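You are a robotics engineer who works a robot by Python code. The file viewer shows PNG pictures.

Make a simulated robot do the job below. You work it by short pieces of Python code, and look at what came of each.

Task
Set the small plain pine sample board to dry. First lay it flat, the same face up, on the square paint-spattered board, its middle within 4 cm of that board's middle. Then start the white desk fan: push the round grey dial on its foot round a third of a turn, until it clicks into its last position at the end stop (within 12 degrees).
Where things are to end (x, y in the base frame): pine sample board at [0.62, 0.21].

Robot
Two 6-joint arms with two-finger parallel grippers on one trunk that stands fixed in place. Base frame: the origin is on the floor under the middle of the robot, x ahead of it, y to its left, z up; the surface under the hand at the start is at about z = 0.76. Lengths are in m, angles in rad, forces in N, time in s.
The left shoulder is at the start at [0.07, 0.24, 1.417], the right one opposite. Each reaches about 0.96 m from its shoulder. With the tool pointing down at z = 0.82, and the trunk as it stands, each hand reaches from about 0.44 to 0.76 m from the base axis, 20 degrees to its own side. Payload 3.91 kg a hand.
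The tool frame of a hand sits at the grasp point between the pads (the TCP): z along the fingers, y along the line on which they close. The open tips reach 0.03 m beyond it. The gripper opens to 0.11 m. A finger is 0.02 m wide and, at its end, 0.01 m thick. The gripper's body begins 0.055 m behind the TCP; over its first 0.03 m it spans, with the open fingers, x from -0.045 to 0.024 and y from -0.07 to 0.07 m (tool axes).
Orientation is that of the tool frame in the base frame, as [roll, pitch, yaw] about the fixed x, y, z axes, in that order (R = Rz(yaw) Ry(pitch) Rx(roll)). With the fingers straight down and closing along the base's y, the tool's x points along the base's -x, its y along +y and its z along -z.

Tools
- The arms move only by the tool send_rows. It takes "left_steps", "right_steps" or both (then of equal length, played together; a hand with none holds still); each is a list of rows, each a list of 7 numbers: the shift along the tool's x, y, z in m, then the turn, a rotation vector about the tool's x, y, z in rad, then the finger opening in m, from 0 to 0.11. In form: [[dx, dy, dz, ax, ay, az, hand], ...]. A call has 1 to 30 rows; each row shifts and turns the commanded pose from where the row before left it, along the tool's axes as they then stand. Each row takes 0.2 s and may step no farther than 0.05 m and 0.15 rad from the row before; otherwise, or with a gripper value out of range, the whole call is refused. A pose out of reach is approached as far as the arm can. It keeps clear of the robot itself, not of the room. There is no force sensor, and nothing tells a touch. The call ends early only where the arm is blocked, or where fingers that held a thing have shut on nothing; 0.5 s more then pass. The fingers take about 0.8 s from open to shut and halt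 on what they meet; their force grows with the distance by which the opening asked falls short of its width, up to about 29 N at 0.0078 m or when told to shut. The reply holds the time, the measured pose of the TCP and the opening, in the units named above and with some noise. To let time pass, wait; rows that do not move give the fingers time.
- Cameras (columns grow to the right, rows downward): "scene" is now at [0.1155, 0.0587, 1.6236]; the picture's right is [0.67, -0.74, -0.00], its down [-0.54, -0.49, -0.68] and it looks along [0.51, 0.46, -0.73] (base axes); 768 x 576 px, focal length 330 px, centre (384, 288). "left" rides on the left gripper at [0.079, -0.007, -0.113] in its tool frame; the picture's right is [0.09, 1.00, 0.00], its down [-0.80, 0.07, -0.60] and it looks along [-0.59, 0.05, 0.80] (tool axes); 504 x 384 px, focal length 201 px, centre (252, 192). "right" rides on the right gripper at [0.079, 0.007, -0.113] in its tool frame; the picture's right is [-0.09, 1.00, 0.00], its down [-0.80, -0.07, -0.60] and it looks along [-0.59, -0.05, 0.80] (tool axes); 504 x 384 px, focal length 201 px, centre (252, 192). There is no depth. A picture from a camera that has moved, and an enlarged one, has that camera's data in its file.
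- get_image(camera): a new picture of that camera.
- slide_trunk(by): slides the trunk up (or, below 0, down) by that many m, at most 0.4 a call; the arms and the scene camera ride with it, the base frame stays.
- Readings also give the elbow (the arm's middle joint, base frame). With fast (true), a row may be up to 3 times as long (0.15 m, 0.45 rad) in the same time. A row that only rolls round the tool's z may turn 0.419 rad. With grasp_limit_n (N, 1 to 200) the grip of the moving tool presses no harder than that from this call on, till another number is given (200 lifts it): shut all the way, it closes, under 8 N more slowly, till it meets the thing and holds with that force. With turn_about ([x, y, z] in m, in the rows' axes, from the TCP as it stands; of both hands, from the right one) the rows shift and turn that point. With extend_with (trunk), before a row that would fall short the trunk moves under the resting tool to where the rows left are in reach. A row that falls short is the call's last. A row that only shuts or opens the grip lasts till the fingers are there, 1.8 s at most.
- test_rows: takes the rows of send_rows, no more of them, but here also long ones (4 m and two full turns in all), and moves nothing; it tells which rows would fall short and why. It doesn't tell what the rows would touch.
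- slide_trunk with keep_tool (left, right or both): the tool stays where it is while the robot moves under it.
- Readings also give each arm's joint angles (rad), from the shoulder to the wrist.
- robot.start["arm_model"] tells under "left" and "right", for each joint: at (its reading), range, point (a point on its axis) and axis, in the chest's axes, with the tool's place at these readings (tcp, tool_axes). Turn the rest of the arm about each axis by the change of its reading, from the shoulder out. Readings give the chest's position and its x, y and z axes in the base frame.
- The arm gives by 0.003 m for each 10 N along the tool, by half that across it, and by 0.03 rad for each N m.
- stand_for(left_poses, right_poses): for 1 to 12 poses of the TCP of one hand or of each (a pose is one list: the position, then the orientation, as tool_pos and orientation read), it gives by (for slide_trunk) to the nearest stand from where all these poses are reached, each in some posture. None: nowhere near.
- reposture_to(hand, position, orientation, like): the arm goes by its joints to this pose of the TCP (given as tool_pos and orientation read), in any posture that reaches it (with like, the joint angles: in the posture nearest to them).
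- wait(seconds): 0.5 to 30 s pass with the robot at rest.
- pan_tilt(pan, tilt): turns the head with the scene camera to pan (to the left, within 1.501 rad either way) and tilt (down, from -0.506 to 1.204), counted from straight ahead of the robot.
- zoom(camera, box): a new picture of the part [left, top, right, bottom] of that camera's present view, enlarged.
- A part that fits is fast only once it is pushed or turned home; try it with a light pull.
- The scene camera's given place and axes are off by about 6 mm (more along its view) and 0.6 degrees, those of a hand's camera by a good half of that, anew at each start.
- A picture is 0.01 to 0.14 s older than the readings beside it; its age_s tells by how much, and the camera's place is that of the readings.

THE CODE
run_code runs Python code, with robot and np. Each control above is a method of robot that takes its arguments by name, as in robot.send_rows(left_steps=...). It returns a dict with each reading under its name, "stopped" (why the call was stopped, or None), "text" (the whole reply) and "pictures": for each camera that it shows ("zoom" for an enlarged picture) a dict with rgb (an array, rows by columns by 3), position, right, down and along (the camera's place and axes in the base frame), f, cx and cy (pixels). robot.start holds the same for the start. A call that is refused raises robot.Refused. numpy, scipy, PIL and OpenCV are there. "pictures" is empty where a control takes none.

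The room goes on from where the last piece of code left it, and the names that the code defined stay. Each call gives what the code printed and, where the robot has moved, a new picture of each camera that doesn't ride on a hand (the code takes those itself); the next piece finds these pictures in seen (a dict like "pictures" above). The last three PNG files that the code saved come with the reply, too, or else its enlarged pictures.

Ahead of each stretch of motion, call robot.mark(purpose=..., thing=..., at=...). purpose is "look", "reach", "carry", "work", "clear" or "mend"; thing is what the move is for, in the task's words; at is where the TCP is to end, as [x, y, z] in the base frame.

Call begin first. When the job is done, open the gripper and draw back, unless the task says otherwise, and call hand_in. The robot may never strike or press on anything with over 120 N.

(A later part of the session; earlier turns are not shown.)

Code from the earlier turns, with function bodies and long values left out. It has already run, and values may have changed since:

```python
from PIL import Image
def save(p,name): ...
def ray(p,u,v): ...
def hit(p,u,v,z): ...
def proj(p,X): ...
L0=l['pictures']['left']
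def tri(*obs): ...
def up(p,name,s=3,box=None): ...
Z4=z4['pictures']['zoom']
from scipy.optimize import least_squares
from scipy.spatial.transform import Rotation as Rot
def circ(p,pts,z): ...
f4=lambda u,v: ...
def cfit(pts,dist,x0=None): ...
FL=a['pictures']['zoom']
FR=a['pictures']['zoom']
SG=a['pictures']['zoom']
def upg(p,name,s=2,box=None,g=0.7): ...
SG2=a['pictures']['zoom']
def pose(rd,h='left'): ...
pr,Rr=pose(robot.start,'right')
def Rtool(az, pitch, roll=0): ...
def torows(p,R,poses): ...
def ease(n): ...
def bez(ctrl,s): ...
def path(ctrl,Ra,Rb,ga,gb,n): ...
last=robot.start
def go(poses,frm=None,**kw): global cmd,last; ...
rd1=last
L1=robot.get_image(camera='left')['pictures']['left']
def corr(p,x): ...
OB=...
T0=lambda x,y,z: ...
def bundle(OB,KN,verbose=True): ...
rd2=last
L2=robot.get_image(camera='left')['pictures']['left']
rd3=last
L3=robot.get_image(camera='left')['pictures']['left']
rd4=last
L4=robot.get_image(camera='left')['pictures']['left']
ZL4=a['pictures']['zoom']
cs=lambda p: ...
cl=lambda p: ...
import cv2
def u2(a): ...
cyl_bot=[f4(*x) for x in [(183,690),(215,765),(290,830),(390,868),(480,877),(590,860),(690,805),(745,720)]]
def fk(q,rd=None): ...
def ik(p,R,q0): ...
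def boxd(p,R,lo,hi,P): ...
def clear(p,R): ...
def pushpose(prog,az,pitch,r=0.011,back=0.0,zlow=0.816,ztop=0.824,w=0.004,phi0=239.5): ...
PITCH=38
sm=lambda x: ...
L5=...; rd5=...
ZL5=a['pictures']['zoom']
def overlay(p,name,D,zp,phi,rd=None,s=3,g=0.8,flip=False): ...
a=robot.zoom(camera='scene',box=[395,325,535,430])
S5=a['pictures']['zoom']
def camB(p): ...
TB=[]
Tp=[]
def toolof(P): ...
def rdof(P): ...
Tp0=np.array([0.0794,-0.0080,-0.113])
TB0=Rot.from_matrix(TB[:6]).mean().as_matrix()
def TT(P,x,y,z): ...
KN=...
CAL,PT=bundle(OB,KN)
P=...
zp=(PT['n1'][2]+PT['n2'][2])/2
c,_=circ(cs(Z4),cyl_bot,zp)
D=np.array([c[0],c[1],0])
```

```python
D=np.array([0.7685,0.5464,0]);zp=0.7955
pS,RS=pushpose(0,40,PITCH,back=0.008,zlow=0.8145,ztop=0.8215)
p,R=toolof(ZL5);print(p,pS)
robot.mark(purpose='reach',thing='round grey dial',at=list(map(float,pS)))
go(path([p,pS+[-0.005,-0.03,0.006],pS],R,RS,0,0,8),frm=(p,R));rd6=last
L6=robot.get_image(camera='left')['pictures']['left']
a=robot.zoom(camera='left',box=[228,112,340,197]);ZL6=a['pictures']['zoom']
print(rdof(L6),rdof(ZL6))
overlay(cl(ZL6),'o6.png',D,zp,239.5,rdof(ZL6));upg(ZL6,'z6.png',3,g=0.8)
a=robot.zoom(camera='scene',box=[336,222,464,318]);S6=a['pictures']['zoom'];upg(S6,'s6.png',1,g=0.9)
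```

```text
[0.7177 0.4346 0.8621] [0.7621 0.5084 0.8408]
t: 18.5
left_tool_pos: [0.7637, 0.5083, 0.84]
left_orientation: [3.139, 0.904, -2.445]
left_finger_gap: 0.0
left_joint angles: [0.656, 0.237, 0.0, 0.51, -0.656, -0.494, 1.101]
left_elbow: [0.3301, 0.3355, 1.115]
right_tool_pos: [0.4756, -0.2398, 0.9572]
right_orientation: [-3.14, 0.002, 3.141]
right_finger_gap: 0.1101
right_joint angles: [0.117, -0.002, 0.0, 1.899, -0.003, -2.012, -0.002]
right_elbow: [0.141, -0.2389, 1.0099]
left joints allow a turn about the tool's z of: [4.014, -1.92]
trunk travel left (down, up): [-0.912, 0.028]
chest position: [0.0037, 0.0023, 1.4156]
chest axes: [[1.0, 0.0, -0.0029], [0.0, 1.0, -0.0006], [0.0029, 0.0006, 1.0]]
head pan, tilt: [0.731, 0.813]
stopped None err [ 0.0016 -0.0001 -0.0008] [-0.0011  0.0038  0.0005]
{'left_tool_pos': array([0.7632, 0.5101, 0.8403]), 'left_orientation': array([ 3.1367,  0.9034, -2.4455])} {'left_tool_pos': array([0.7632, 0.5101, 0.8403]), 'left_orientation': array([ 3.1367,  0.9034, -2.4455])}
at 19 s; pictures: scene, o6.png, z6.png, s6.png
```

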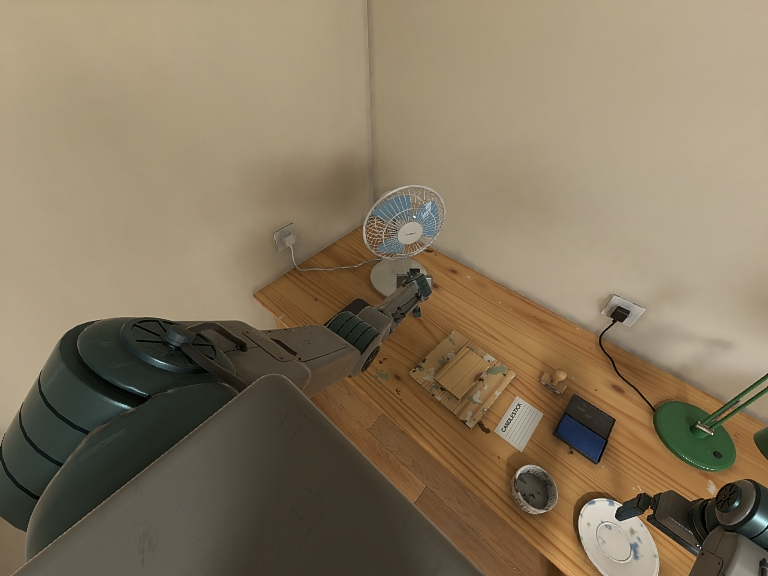

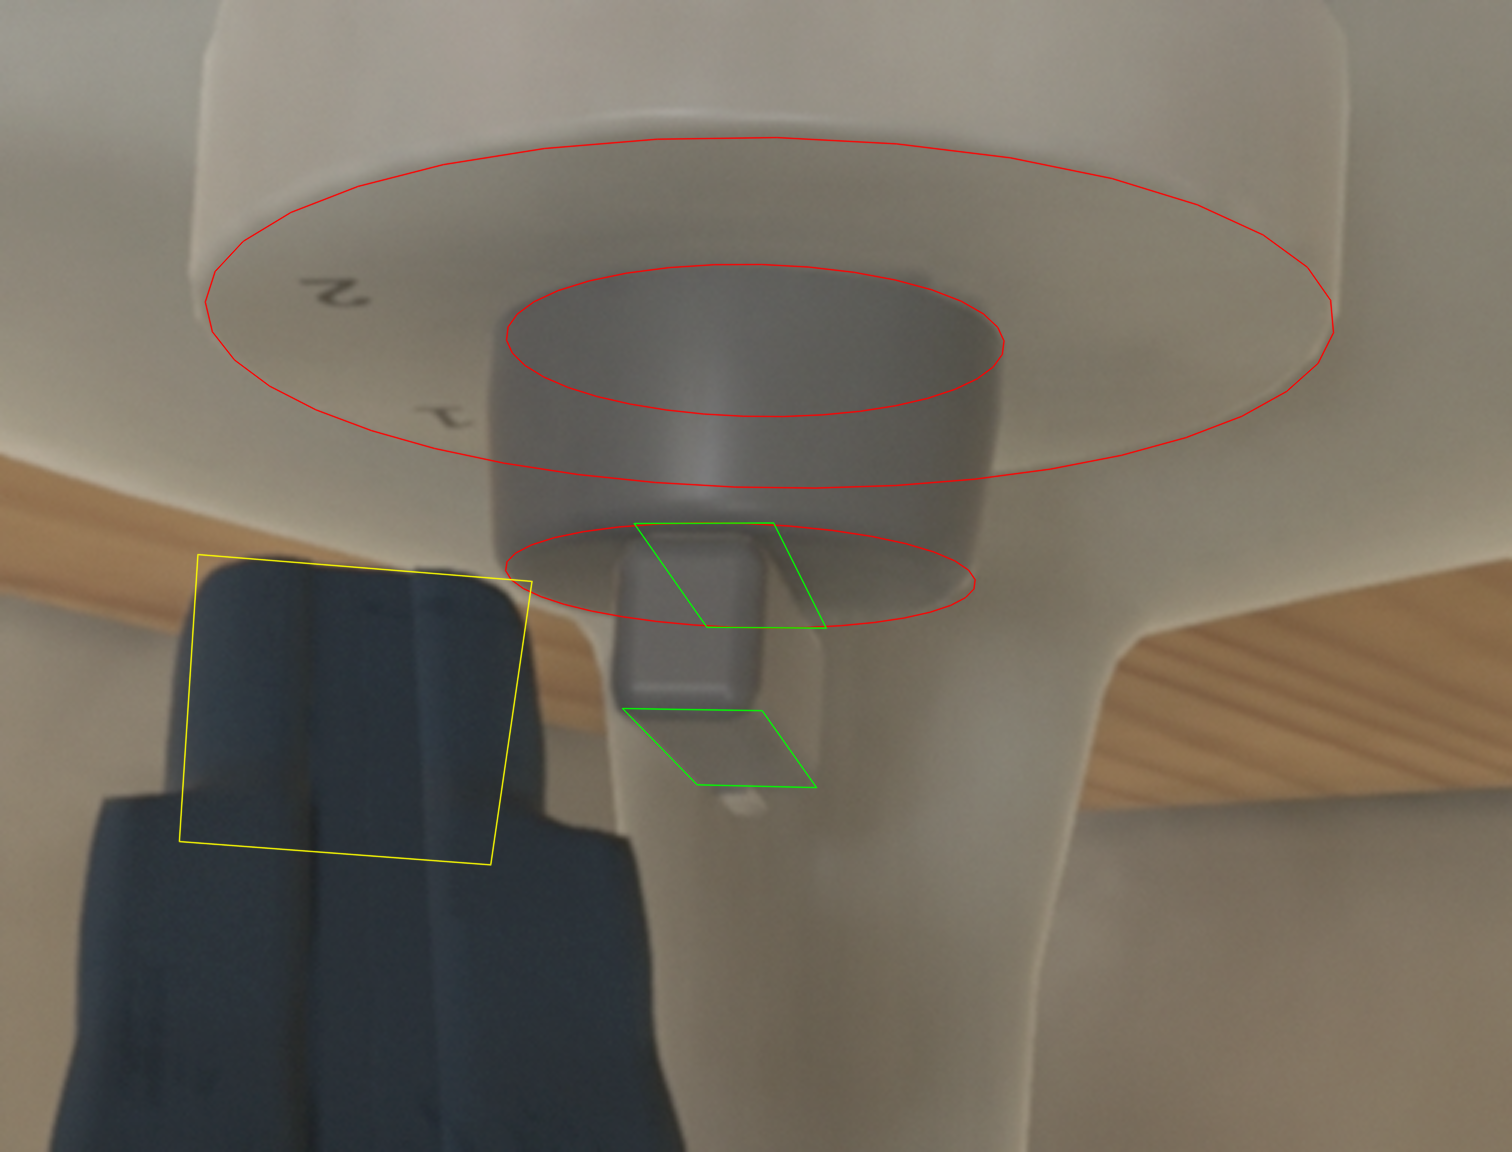

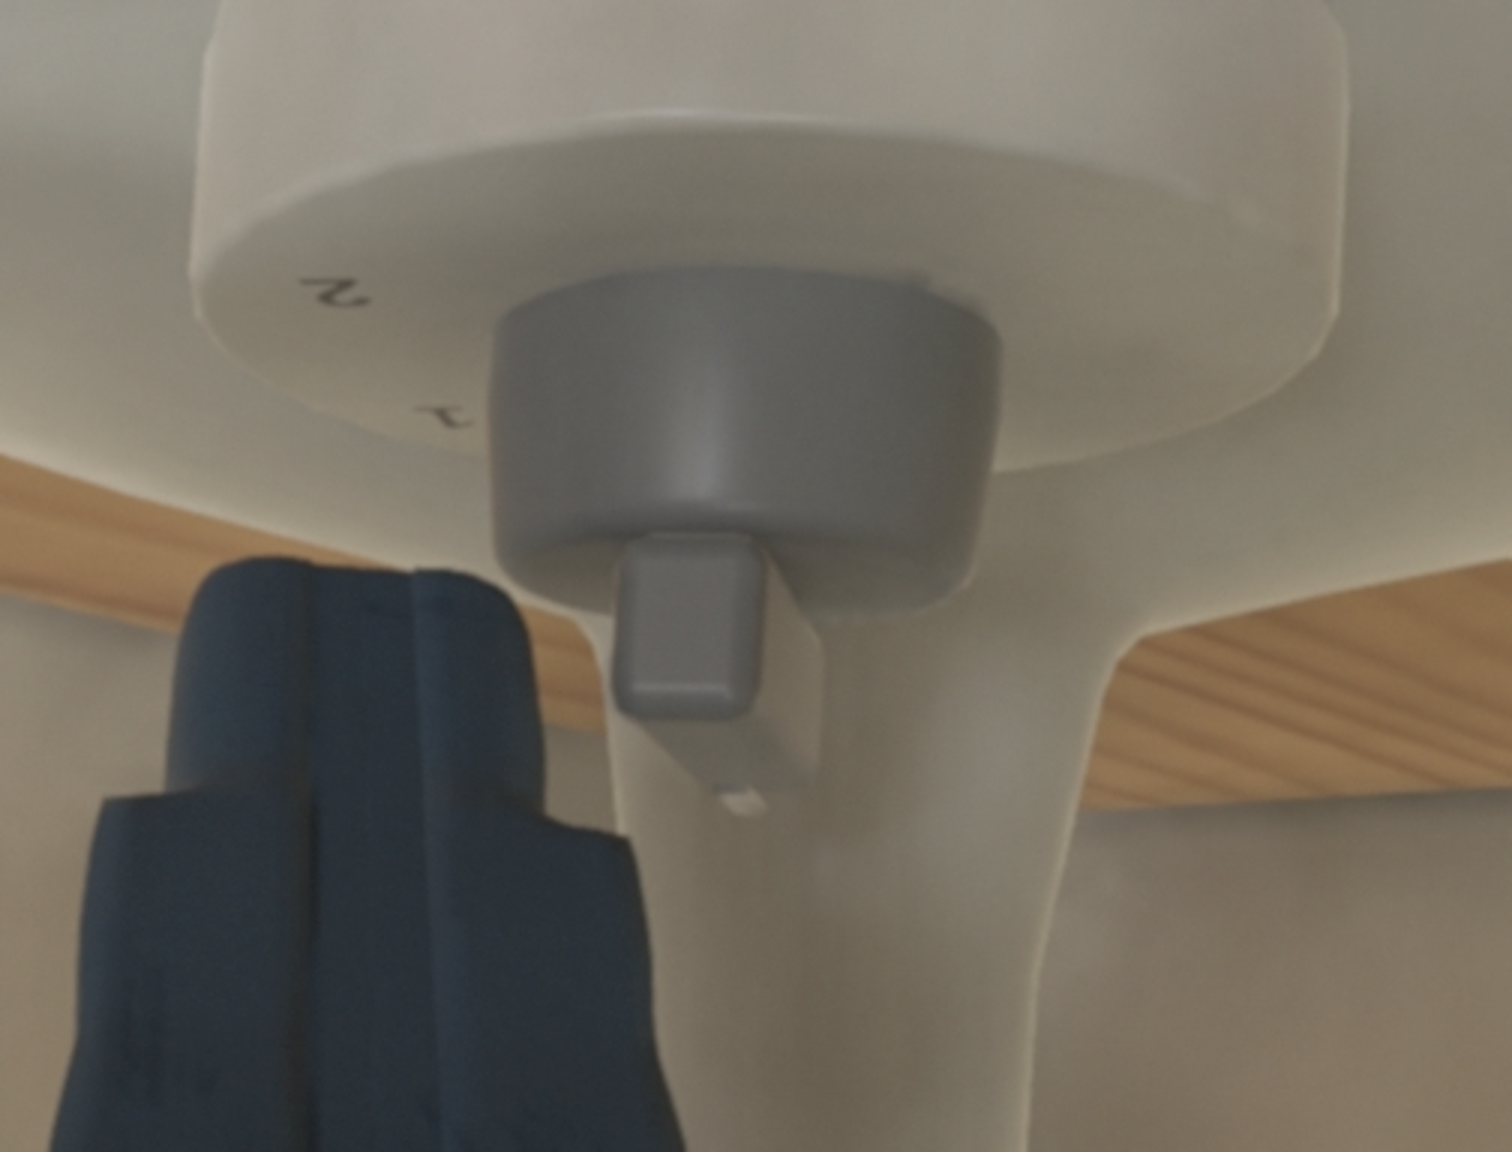

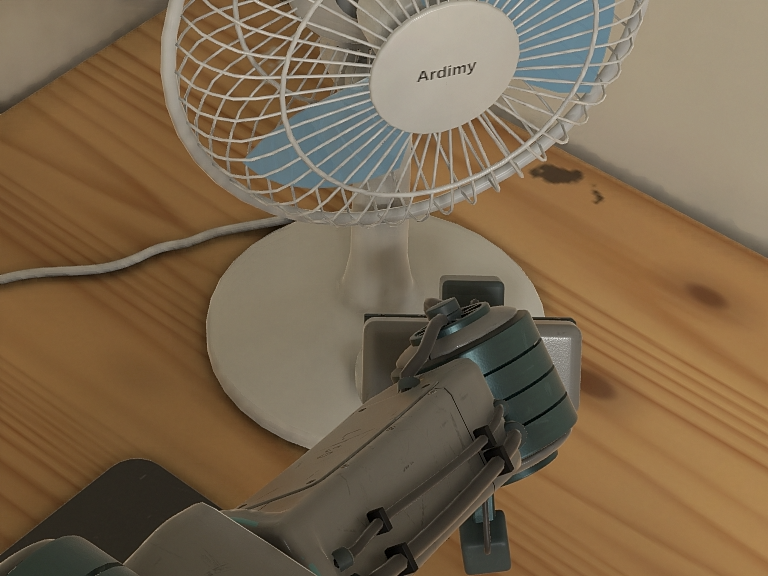

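```python
def pushpose2(prog,r=0.010,back=0.0,zlow=0.8137,ztop=0.8215,w=0.0043,rho=0.004,phi0=239.5):
    az=40-13*prog/120;ph=phi0-prog
    K=D+r*u2(ph)+(w+rho+back)*u2(ph+90)+rho*(u2(az)+u2(az+90));K[2]=zlow
    K=K-u2(az)*(ztop-zlow)*np.tan(np.radians(PITCH))
    R=Rtool(az,PITCH);return K-R@np.array([0.01,0.01,0.03]),R
D=np.array([0.7688,0.5461,0])
p,R=toolof(ZL6)
ps=[(*pushpose2(0,r=0.0125,back=0.005),0),(*pushpose2(0,r=0.011,back=0.002),0)]+[(*pushpose2(a),0) for a in (2,11,20,29,38,47,55,60)]
print(p);[print(x[0],clear(*x[:2])) for x in ps]
robot.mark(purpose='work',thing='round grey dial',at=list(map(float,pushpose2(120)[0])))
go(ps,frm=(p,R));rd7=last
a=robot.zoom(camera='left',box=[210,112,322,197]);ZL7=a['pictures']['zoom'];print(rdof(ZL7))
overlay(cl(ZL7),'o7.png',D,zp,179.5,rdof(ZL7));upg(ZL7,'z7.png',3,g=0.8)
a=robot.zoom(camera='scene',box=[336,180,496,300]);S7=a['pictures']['zoom'];upg(S7,'s7.png',1,g=0.9)
```

```text
[0.7632 0.5101 0.8403]
[0.7628 0.5114 0.84  ] (np.float64(0.027), np.float64(0.06))
[0.761  0.5142 0.84  ] (np.float64(0.027), np.float64(0.059))
[0.7592 0.5161 0.84  ] (np.float64(0.026), np.float64(0.059))
[0.7569 0.5162 0.84  ] (np.float64(0.027), np.float64(0.06))
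[0.7546 0.5166 0.84  ] (np.float64(0.027), np.float64(0.06))
[0.7523 0.5173 0.84  ] (np.float64(0.028), np.float64(0.06))
[0.7502 0.5184 0.84  ] (np.float64(0.028), np.float64(0.06))
[0.7482 0.5197 0.84  ] (np.float64(0.028), np.float64(0.06))
[0.7466 0.5211 0.84  ] (np.float64(0.027), np.float64(0.06))
[0.7457 0.5221 0.84  ] (np.float64(0.027), np.float64(0.06))
t: 21.8
left_tool_pos: [0.7439, 0.5212, 0.8412]
left_orientation: [-3.139, 0.911, -2.555]
left_finger_gap: 0.0
left_joint angles: [0.552, 0.286, 0.0, 0.665, -0.405, -0.45, 0.829]
left_elbow: [0.2911, 0.3586, 1.0919]
right_tool_pos: [0.4752, -0.2402, 0.9575]
right_orientation: [-3.14, 0.002, 3.141]
right_finger_gap: 0.1101
right_joint angles: [0.119, 0.0, 0.0, 1.899, -0.002, -2.012, 0.0]
right_elbow: [0.1397, -0.2379, 1.0114]
left joints allow a turn about the tool's z of: [3.84, -2.094]
trunk travel left (down, up): [-0.912, 0.028]
chest position: [0.0039, 0.0011, 1.4169]
chest axes: [[1.0, 0.0001, -0.0022], [-0.0001, 1.0, -0.0005], [0.0022, 0.0005, 1.0]]
head pan, tilt: [0.731, 0.813]
stopped None err [-0.0018 -0.0009  0.0012] [ 0.0006 -0.0037 -0.0001]
{'left_tool_pos': array([0.7437, 0.5211, 0.8399]), 'left_orientation': array([-3.1401,  0.9091, -2.5574])}
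at 23 s; pictures: scene, o7.png, z7.png, s7.png
```

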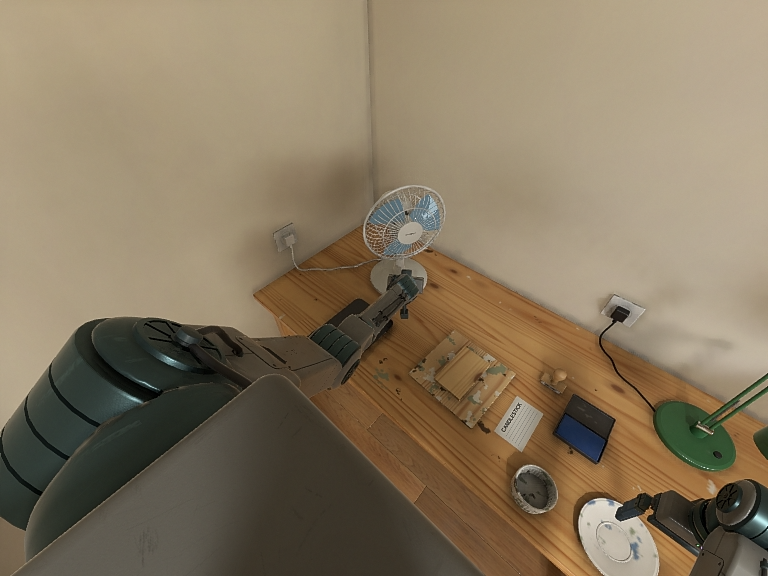

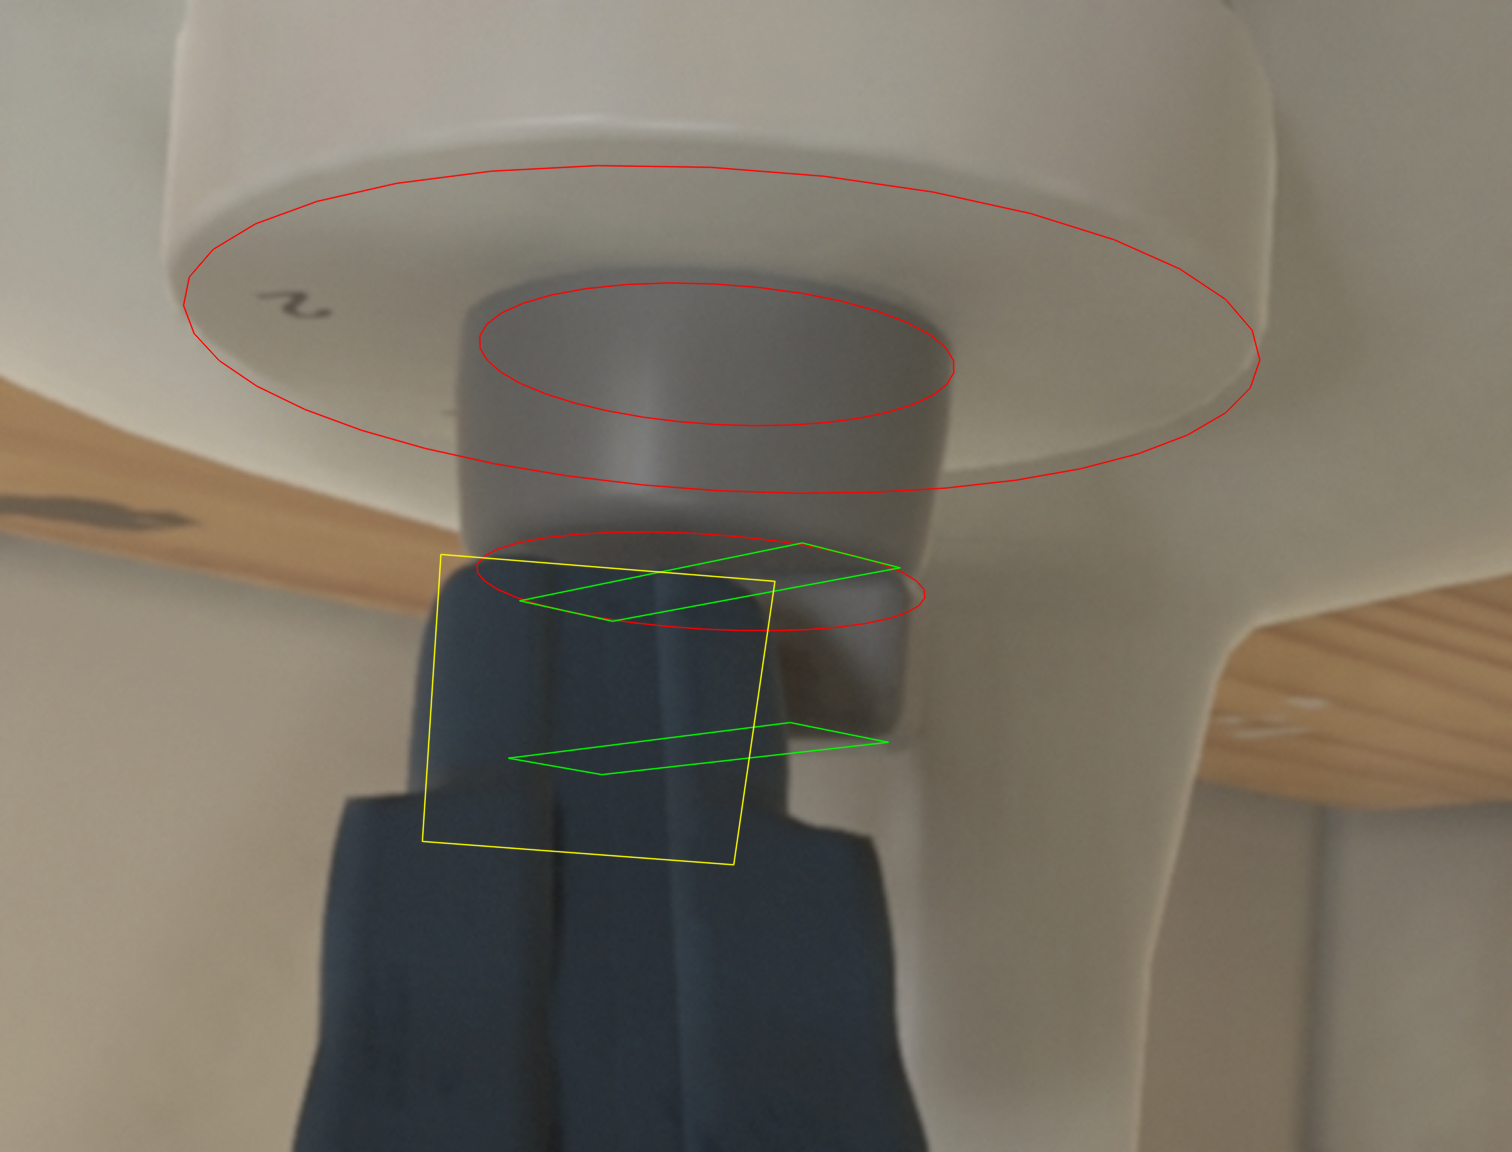

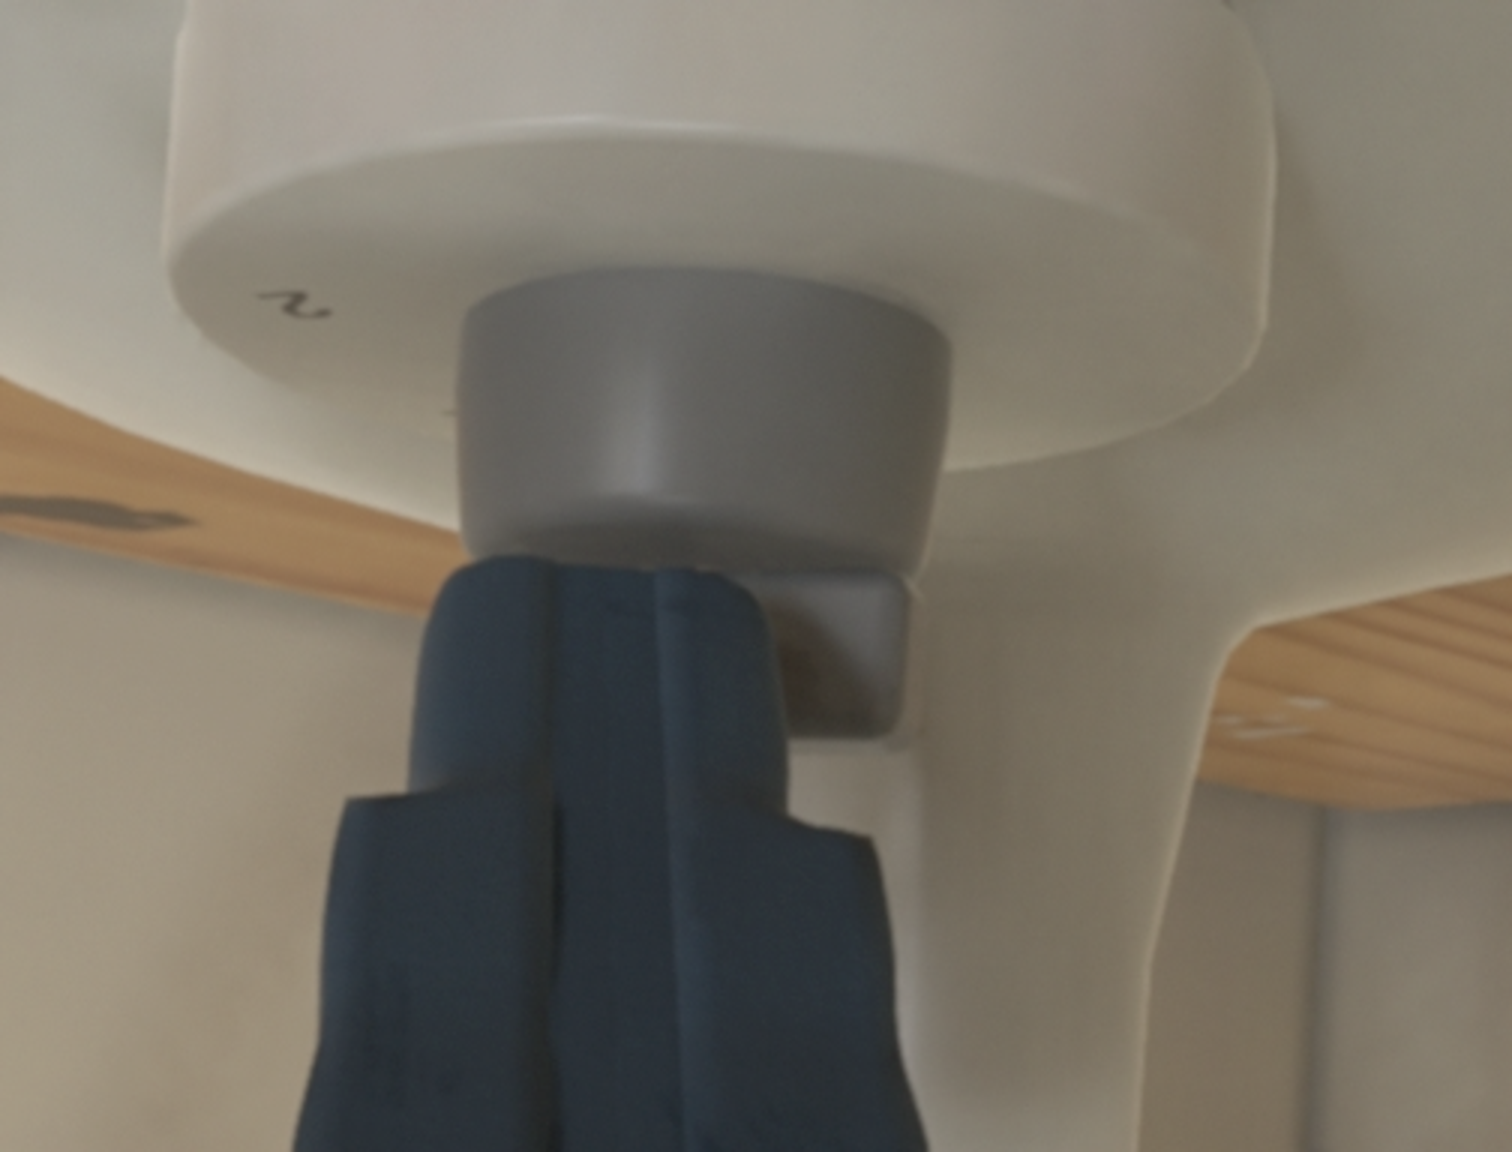

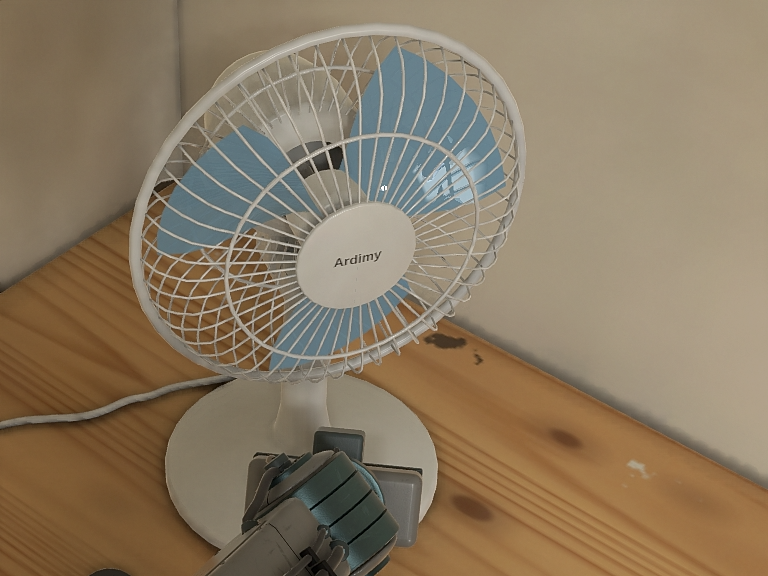

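```python
a=robot.zoom(camera='left',box=[240,128,296,171]);ZL7b=a['pictures']['zoom']
def enh(p,name,s=3,lo=40,hi=150,flip=True):
    im=np.clip((np.asarray(p['rgb']).astype(float)-lo)/(hi-lo),0,1)*255
    im=cv2.resize(im.astype(np.uint8),None,fx=s,fy=s,interpolation=cv2.INTER_CUBIC);Image.fromarray(im).save(name)
enh(ZL7b,'e7.png',lo=20,hi=170)
print(rdof(ZL7b),ZL7b['f'],ZL7b['cx'],ZL7b['cy'])
def fitdial(P,left,right,top,s=3):
    # silhouette of the cylinder's foot -> dial place as this picture has it
    def r(x):
        U=np.array([proj(P,np.array([x[0],x[1],x[2]])+0.01614*u2(t)) for t in range(0,360,2)])*s
        return [U[:,0].min()-left,U[:,0].max()-right,U[:,1].min()-top]
    return least_squares(r,[D[0],D[1],zp],diff_step=1e-4).x
D6=fitdial(cl(ZL6),491,1002,264);D7=fitdial(cl(ZL7),459,951,266);print(D6,D7,fitdial(cl(ZL5),881,1343,418))
for ph in (170,160,155,150,145,140,135,130,120):
    print(ph,[ (proj(cl(ZL7),D7+0.015*u2(ph)+b*u2(ph+90)+[0,0,0.02])*3).round()[0] for b in (.0038,-.0038)],[ (proj(cl(ZL7b),D7+0.015*u2(ph)+b*u2(ph+90)+[0,0,0.02])*3).round() for b in (.0038,-.0038)])
```

```text
{'left_tool_pos': array([0.7442, 0.5208, 0.8395]), 'left_orientation': array([-3.1387,  0.908 , -2.5563])} 1798.8 109.1 571.5
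[0.7691 0.5462 0.7956] [0.7684 0.5447 0.7951] [0.7681 0.5459 0.7956]
170 [np.float64(827.0), np.float64(902.0)] [array([862., 808.]), array([1010.,  853.])]
160 [np.float64(860.0), np.float64(915.0)] [array([926., 823.]), array([1035.,  870.])]
155 [np.float64(874.0), np.float64(918.0)] [array([954., 831.]), array([1042.,  878.])]
150 [np.float64(886.0), np.float64(920.0)] [array([978., 839.]), array([1045.,  886.])]
145 [np.float64(896.0), np.float64(920.0)] [array([998., 848.]), array([1045.,  894.])]
140 [np.float64(905.0), np.float64(918.0)] [array([1015.,  856.]), array([1041.,  901.])]
135 [np.float64(911.0), np.float64(914.0)] [array([1028.,  864.]), array([1033.,  908.])]
130 [np.float64(916.0), np.float64(909.0)] [array([1038.,  873.]), array([1022.,  915.])]
120 [np.float64(920.0), np.float64(893.0)] [array([1045.,  889.]), array([991., 927.])]
at 25 s; pictures: e7.png
```

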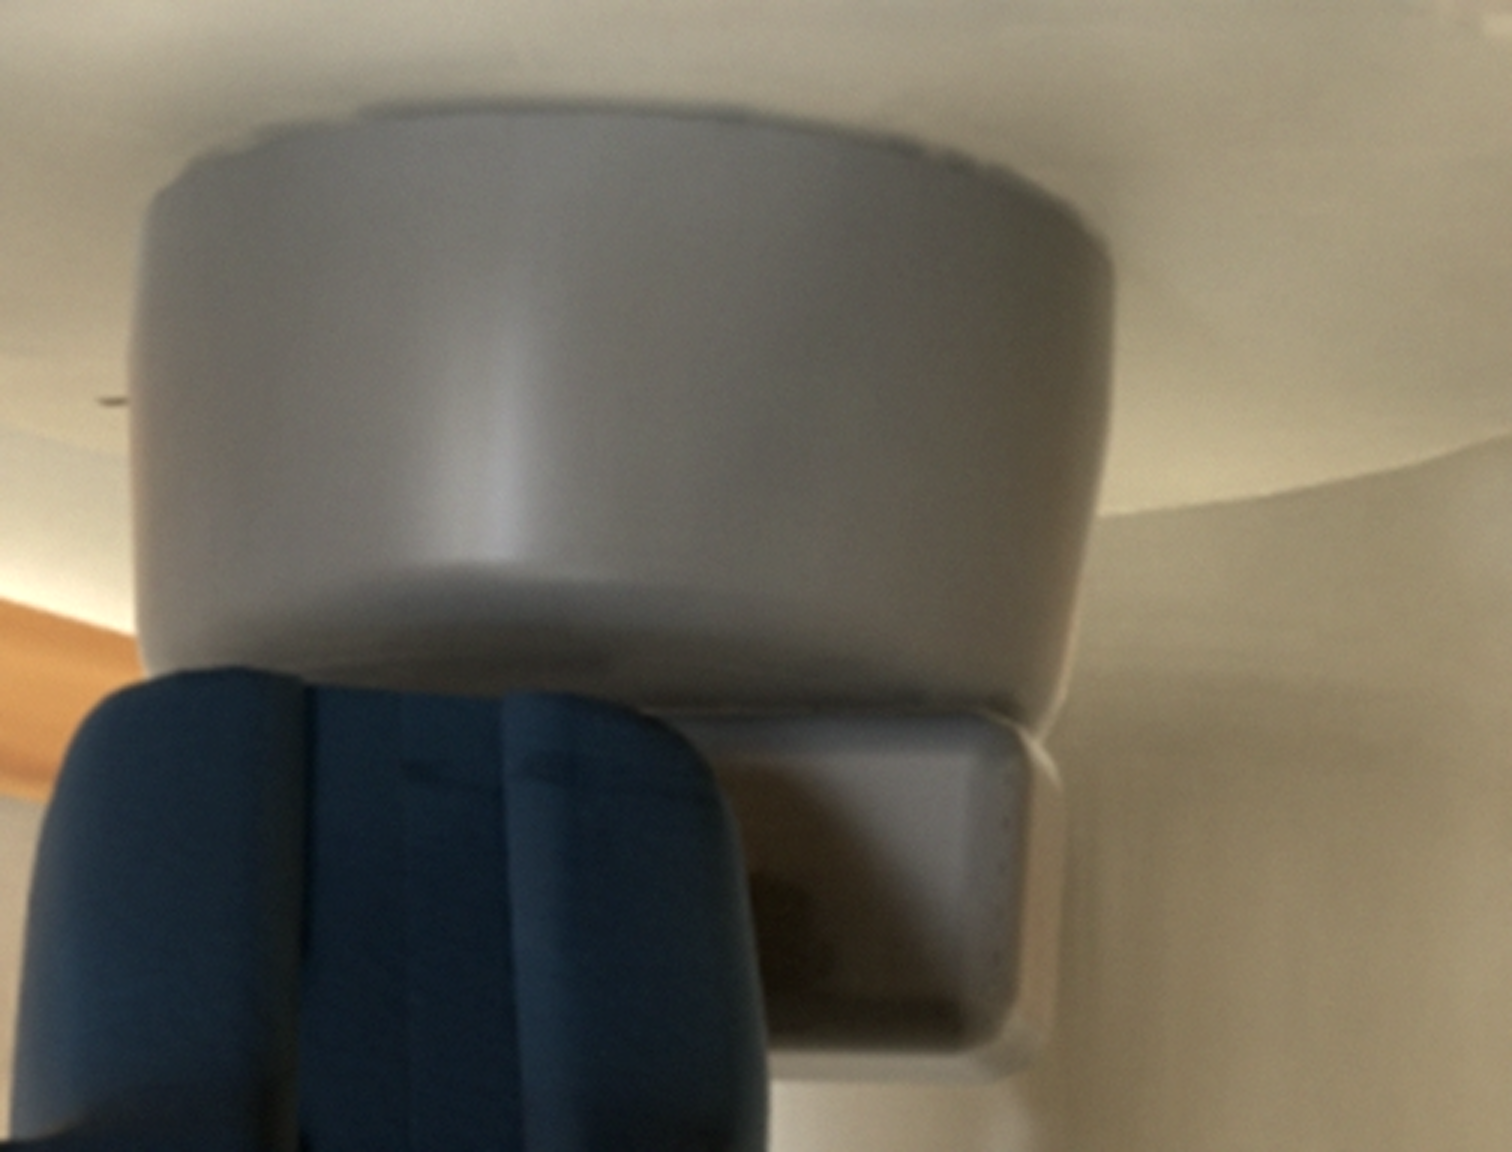

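```python
def Kof(q,Q,ztop):
    A=q+Q@[0.01,0.01,0.03];d=-Q[:,0];return A+d*(ztop-A[2])/d[2],A
q,Q=toolof(ZL7);K,A=Kof(q,Q,D7[2]+0.026);rel=K-D7;print(K,A,rel,'low above cyl',A[2]-D7[2]-0.015)
print('r',rel@u2(146),'off',rel@u2(236))
print('along 29.5',rel@u2(29.5),'along 119.5',rel@u2(119.5))
```

```text
[0.7577 0.5423 0.8211] [0.7528 0.5391 0.8136] [-0.0107 -0.0024  0.026 ] low above cyl 0.003482924006070101
r 0.007509646844802416 off 0.007971130910129668
along 29.5 -0.01048442695168088 along 119.5 0.0031639398247980525
at 25 s; pictures: none, as the robot has not moved
```

```python
def Kpose(Dd,al,lat,az,h=0.0035):
    K=Dd+al*u2(29.5)+lat*u2(119.5)+[0,0,0.026];R=Rtool(az,PITCH)
    d=-R[:,0];A=K-d*(0.011-h)/d[2];return A-R@np.array([0.01,0.01,0.03]),R
ps=[(*Kpose(D7,al/1000,lat/1000,az),0) for al,lat,az in ((-10.4,4.5,32.8),(-10.1,6.5,31.5),(-9.6,8.5,30),(-8.9,10.3,28.5),(-8.1,11.6,27.2),(-7.4,12.3,26.4),(-7.0,12.5,26))]
print(q);[print(x[0],clear(*x[:2])) for x in ps]
robot.mark(purpose='work',thing='round grey dial',at=list(map(float,ps[-1][0])))
go(ps,frm=(q,Q));rd8=last
a=robot.zoom(camera='left',box=[200,112,312,197]);ZL8=a['pictures']['zoom'];print(rdof(ZL8))
overlay(cl(ZL8),'o8.png',np.r_[D7[:2],0],D7[2],119.5,rdof(ZL8));enh(ZL8,'z8.png',lo=20,hi=170)
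a=robot.zoom(camera='scene',box=[336,180,496,300]);S8=a['pictures']['zoom'];upg(S8,'s8.png',1,g=0.9)
```

```text
[0.7437 0.5211 0.8399]
[0.7429 0.5225 0.8399] (np.float64(0.028), np.float64(0.061))
[0.7417 0.5247 0.8399] (np.float64(0.027), np.float64(0.06))
[0.7406 0.5271 0.8399] (np.float64(0.025), np.float64(0.059))
[0.7398 0.5294 0.8399] (np.float64(0.024), np.float64(0.058))
[0.7394 0.5313 0.8399] (np.float64(0.022), np.float64(0.057))
[0.7394 0.5325 0.8399] (np.float64(0.021), np.float64(0.057))
[0.7395 0.5329 0.8399] (np.float64(0.021), np.float64(0.056))
t: 26.6
left_tool_pos: [0.7416, 0.5305, 0.8416]
left_orientation: [-3.138, 0.91, -2.691]
left_finger_gap: 0.0
left_joint angles: [0.525, 0.328, 0.0, 0.686, -0.099, -0.374, 0.487]
left_elbow: [0.2803, 0.3726, 1.0908]
right_tool_pos: [0.476, -0.2409, 0.9578]
right_orientation: [-3.14, 0.002, 3.141]
right_finger_gap: 0.1101
right_joint angles: [0.119, 0.0, 0.0, 1.897, -0.002, -2.012, 0.0]
right_elbow: [0.1397, -0.2379, 1.0114]
left joints allow a turn about the tool's z of: [3.491, -2.443]
trunk travel left (down, up): [-0.912, 0.028]
chest position: [0.0033, -0.0011, 1.4167]
chest axes: [[1.0, -0.0001, -0.0021], [0.0001, 1.0, 0.0001], [0.0021, -0.0001, 1.0]]
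head pan, tilt: [0.731, 0.813]
stopped None err [ 0.0021 -0.0024  0.0017] [-0.0009 -0.0031 -0.006 ]
{'left_tool_pos': array([0.7398, 0.5308, 0.8409]), 'left_orientation': array([-3.1397,  0.9101, -2.6914])}
at 28 s; pictures: scene, o8.png, z8.png, s8.png
```

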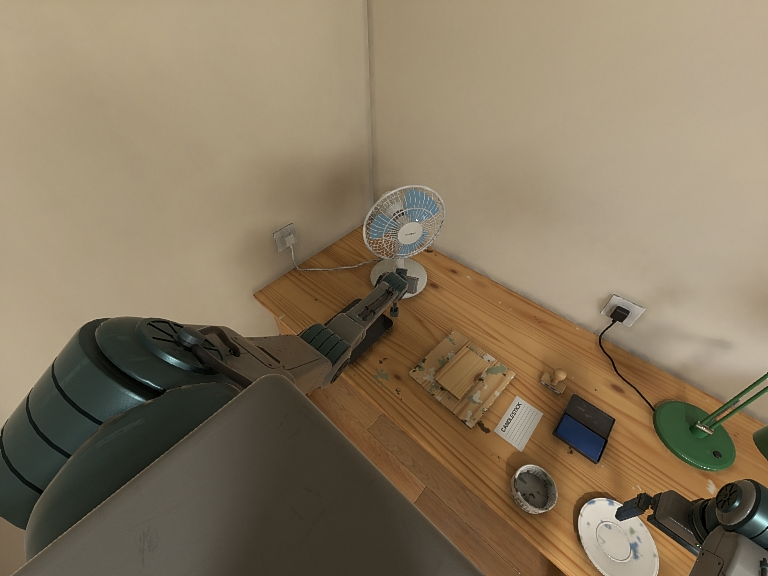

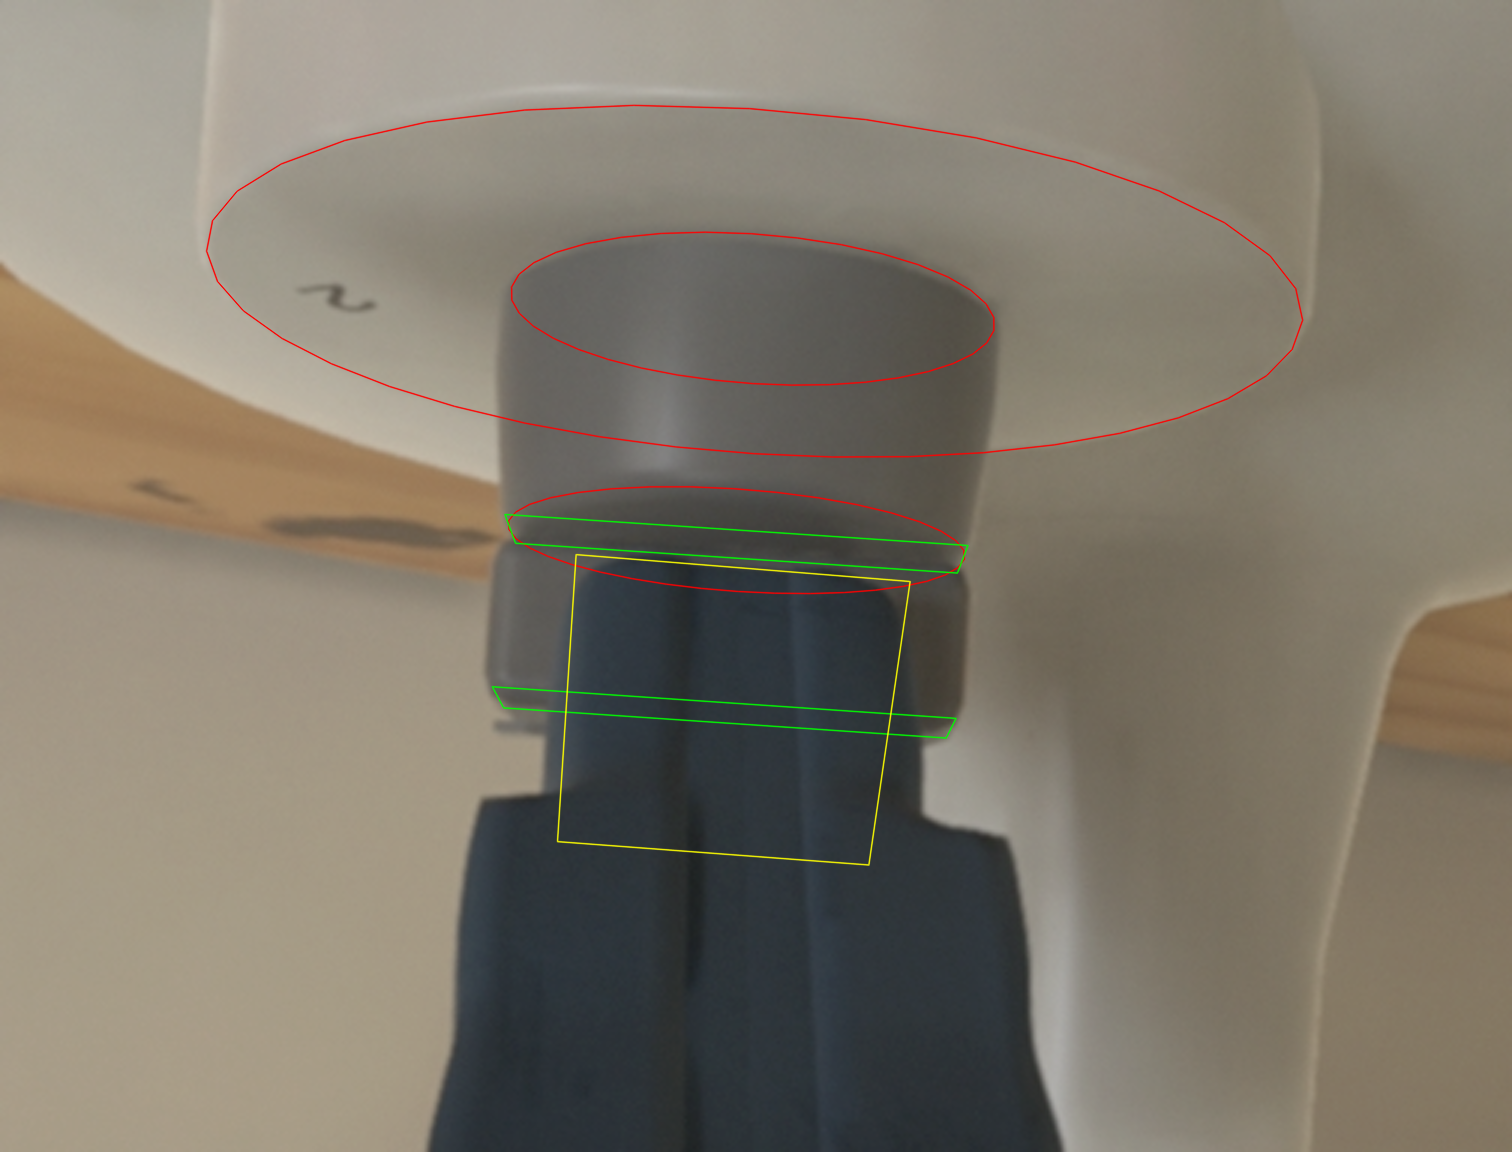

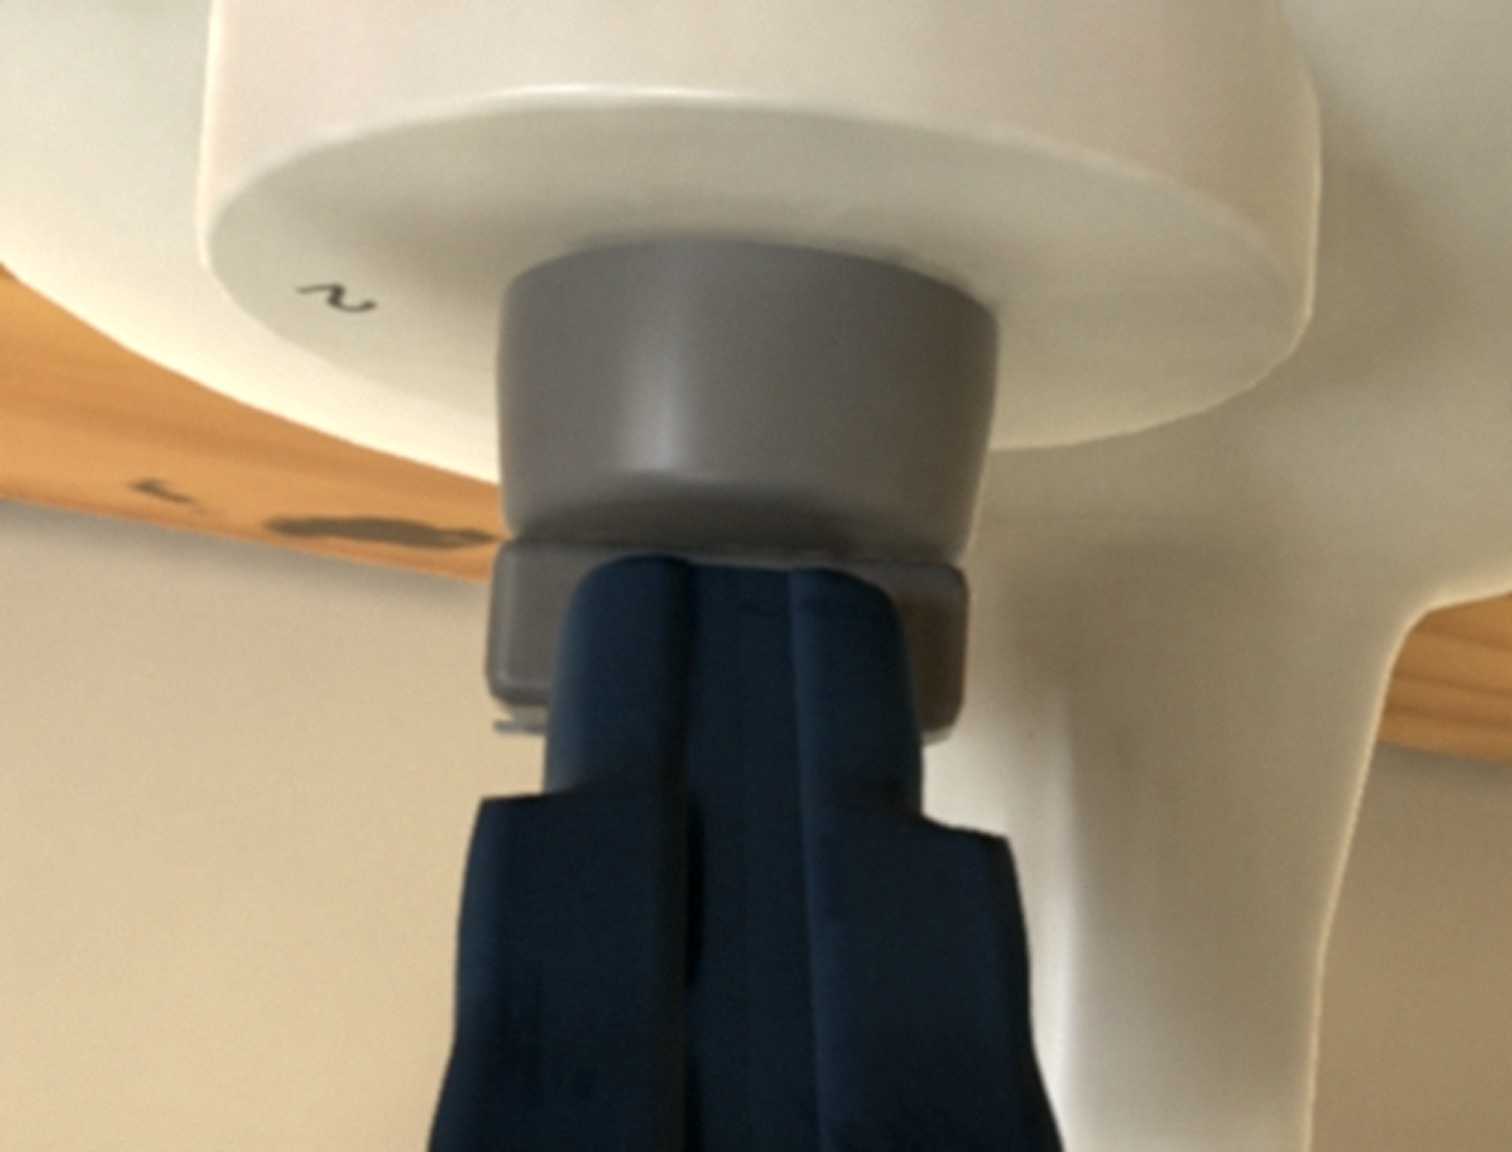

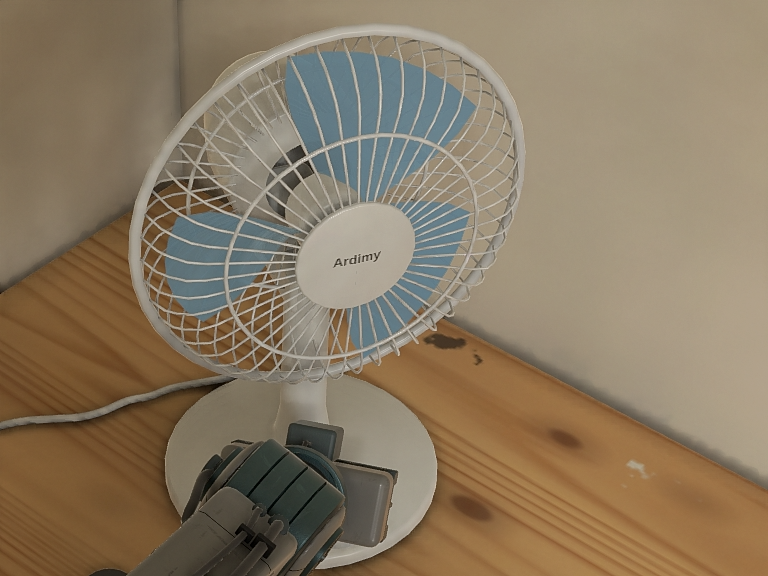

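```python
p,R=toolof(ZL8);E=p-0.14*u2(30)+[0,0,0.055]
robot.mark(purpose='clear',thing='round grey dial',at=list(map(float,E)))
n=9;ps=[(p+(E-p)*s,R,0.11*float(np.clip((i+1-3)/5,0,1))) for i,s in enumerate(ease(n))]
go(ps,frm=(p,R))
a=robot.zoom(camera='scene',box=[382,262,430,298]);S9=a['pictures']['zoom'];upg(S9,'s9.png',2,g=0.9)
a=robot.zoom(camera='scene',box=[300,175,640,430]);S10=a['pictures']['zoom'];upg(S10,'s10.png',2,g=0.9)
```

```text
t: 30.3
left_tool_pos: [0.6213, 0.4609, 0.8952]
left_orientation: [3.136, 0.91, -2.694]
left_finger_gap: 0.1098
left_joint angles: [0.093, 0.339, 0.0, 1.47, -0.15, -0.763, 0.63]
left_elbow: [0.1254, 0.3768, 1.0323]
right_tool_pos: [0.4751, -0.2395, 0.9574]
right_orientation: [-3.14, 0.002, 3.141]
right_finger_gap: 0.1101
right_joint angles: [0.119, 0.0, 0.0, 1.895, -0.002, -2.012, 0.0]
right_elbow: [0.1413, -0.2404, 1.0137]
left joints allow a turn about the tool's z of: [3.491, -2.269]
trunk travel left (down, up): [-0.912, 0.028]
chest position: [0.0039, 0.0013, 1.4166]
chest axes: [[1.0, 0.0, -0.0022], [0.0, 1.0, -0.0007], [0.0022, 0.0007, 1.0]]
head pan, tilt: [0.731, 0.813]
stopped None err [ 0.0027  0.0001 -0.0007] [0.0041 0.0021 0.0033]
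at 31 s; pictures: scene, s9.png, s10.png
```

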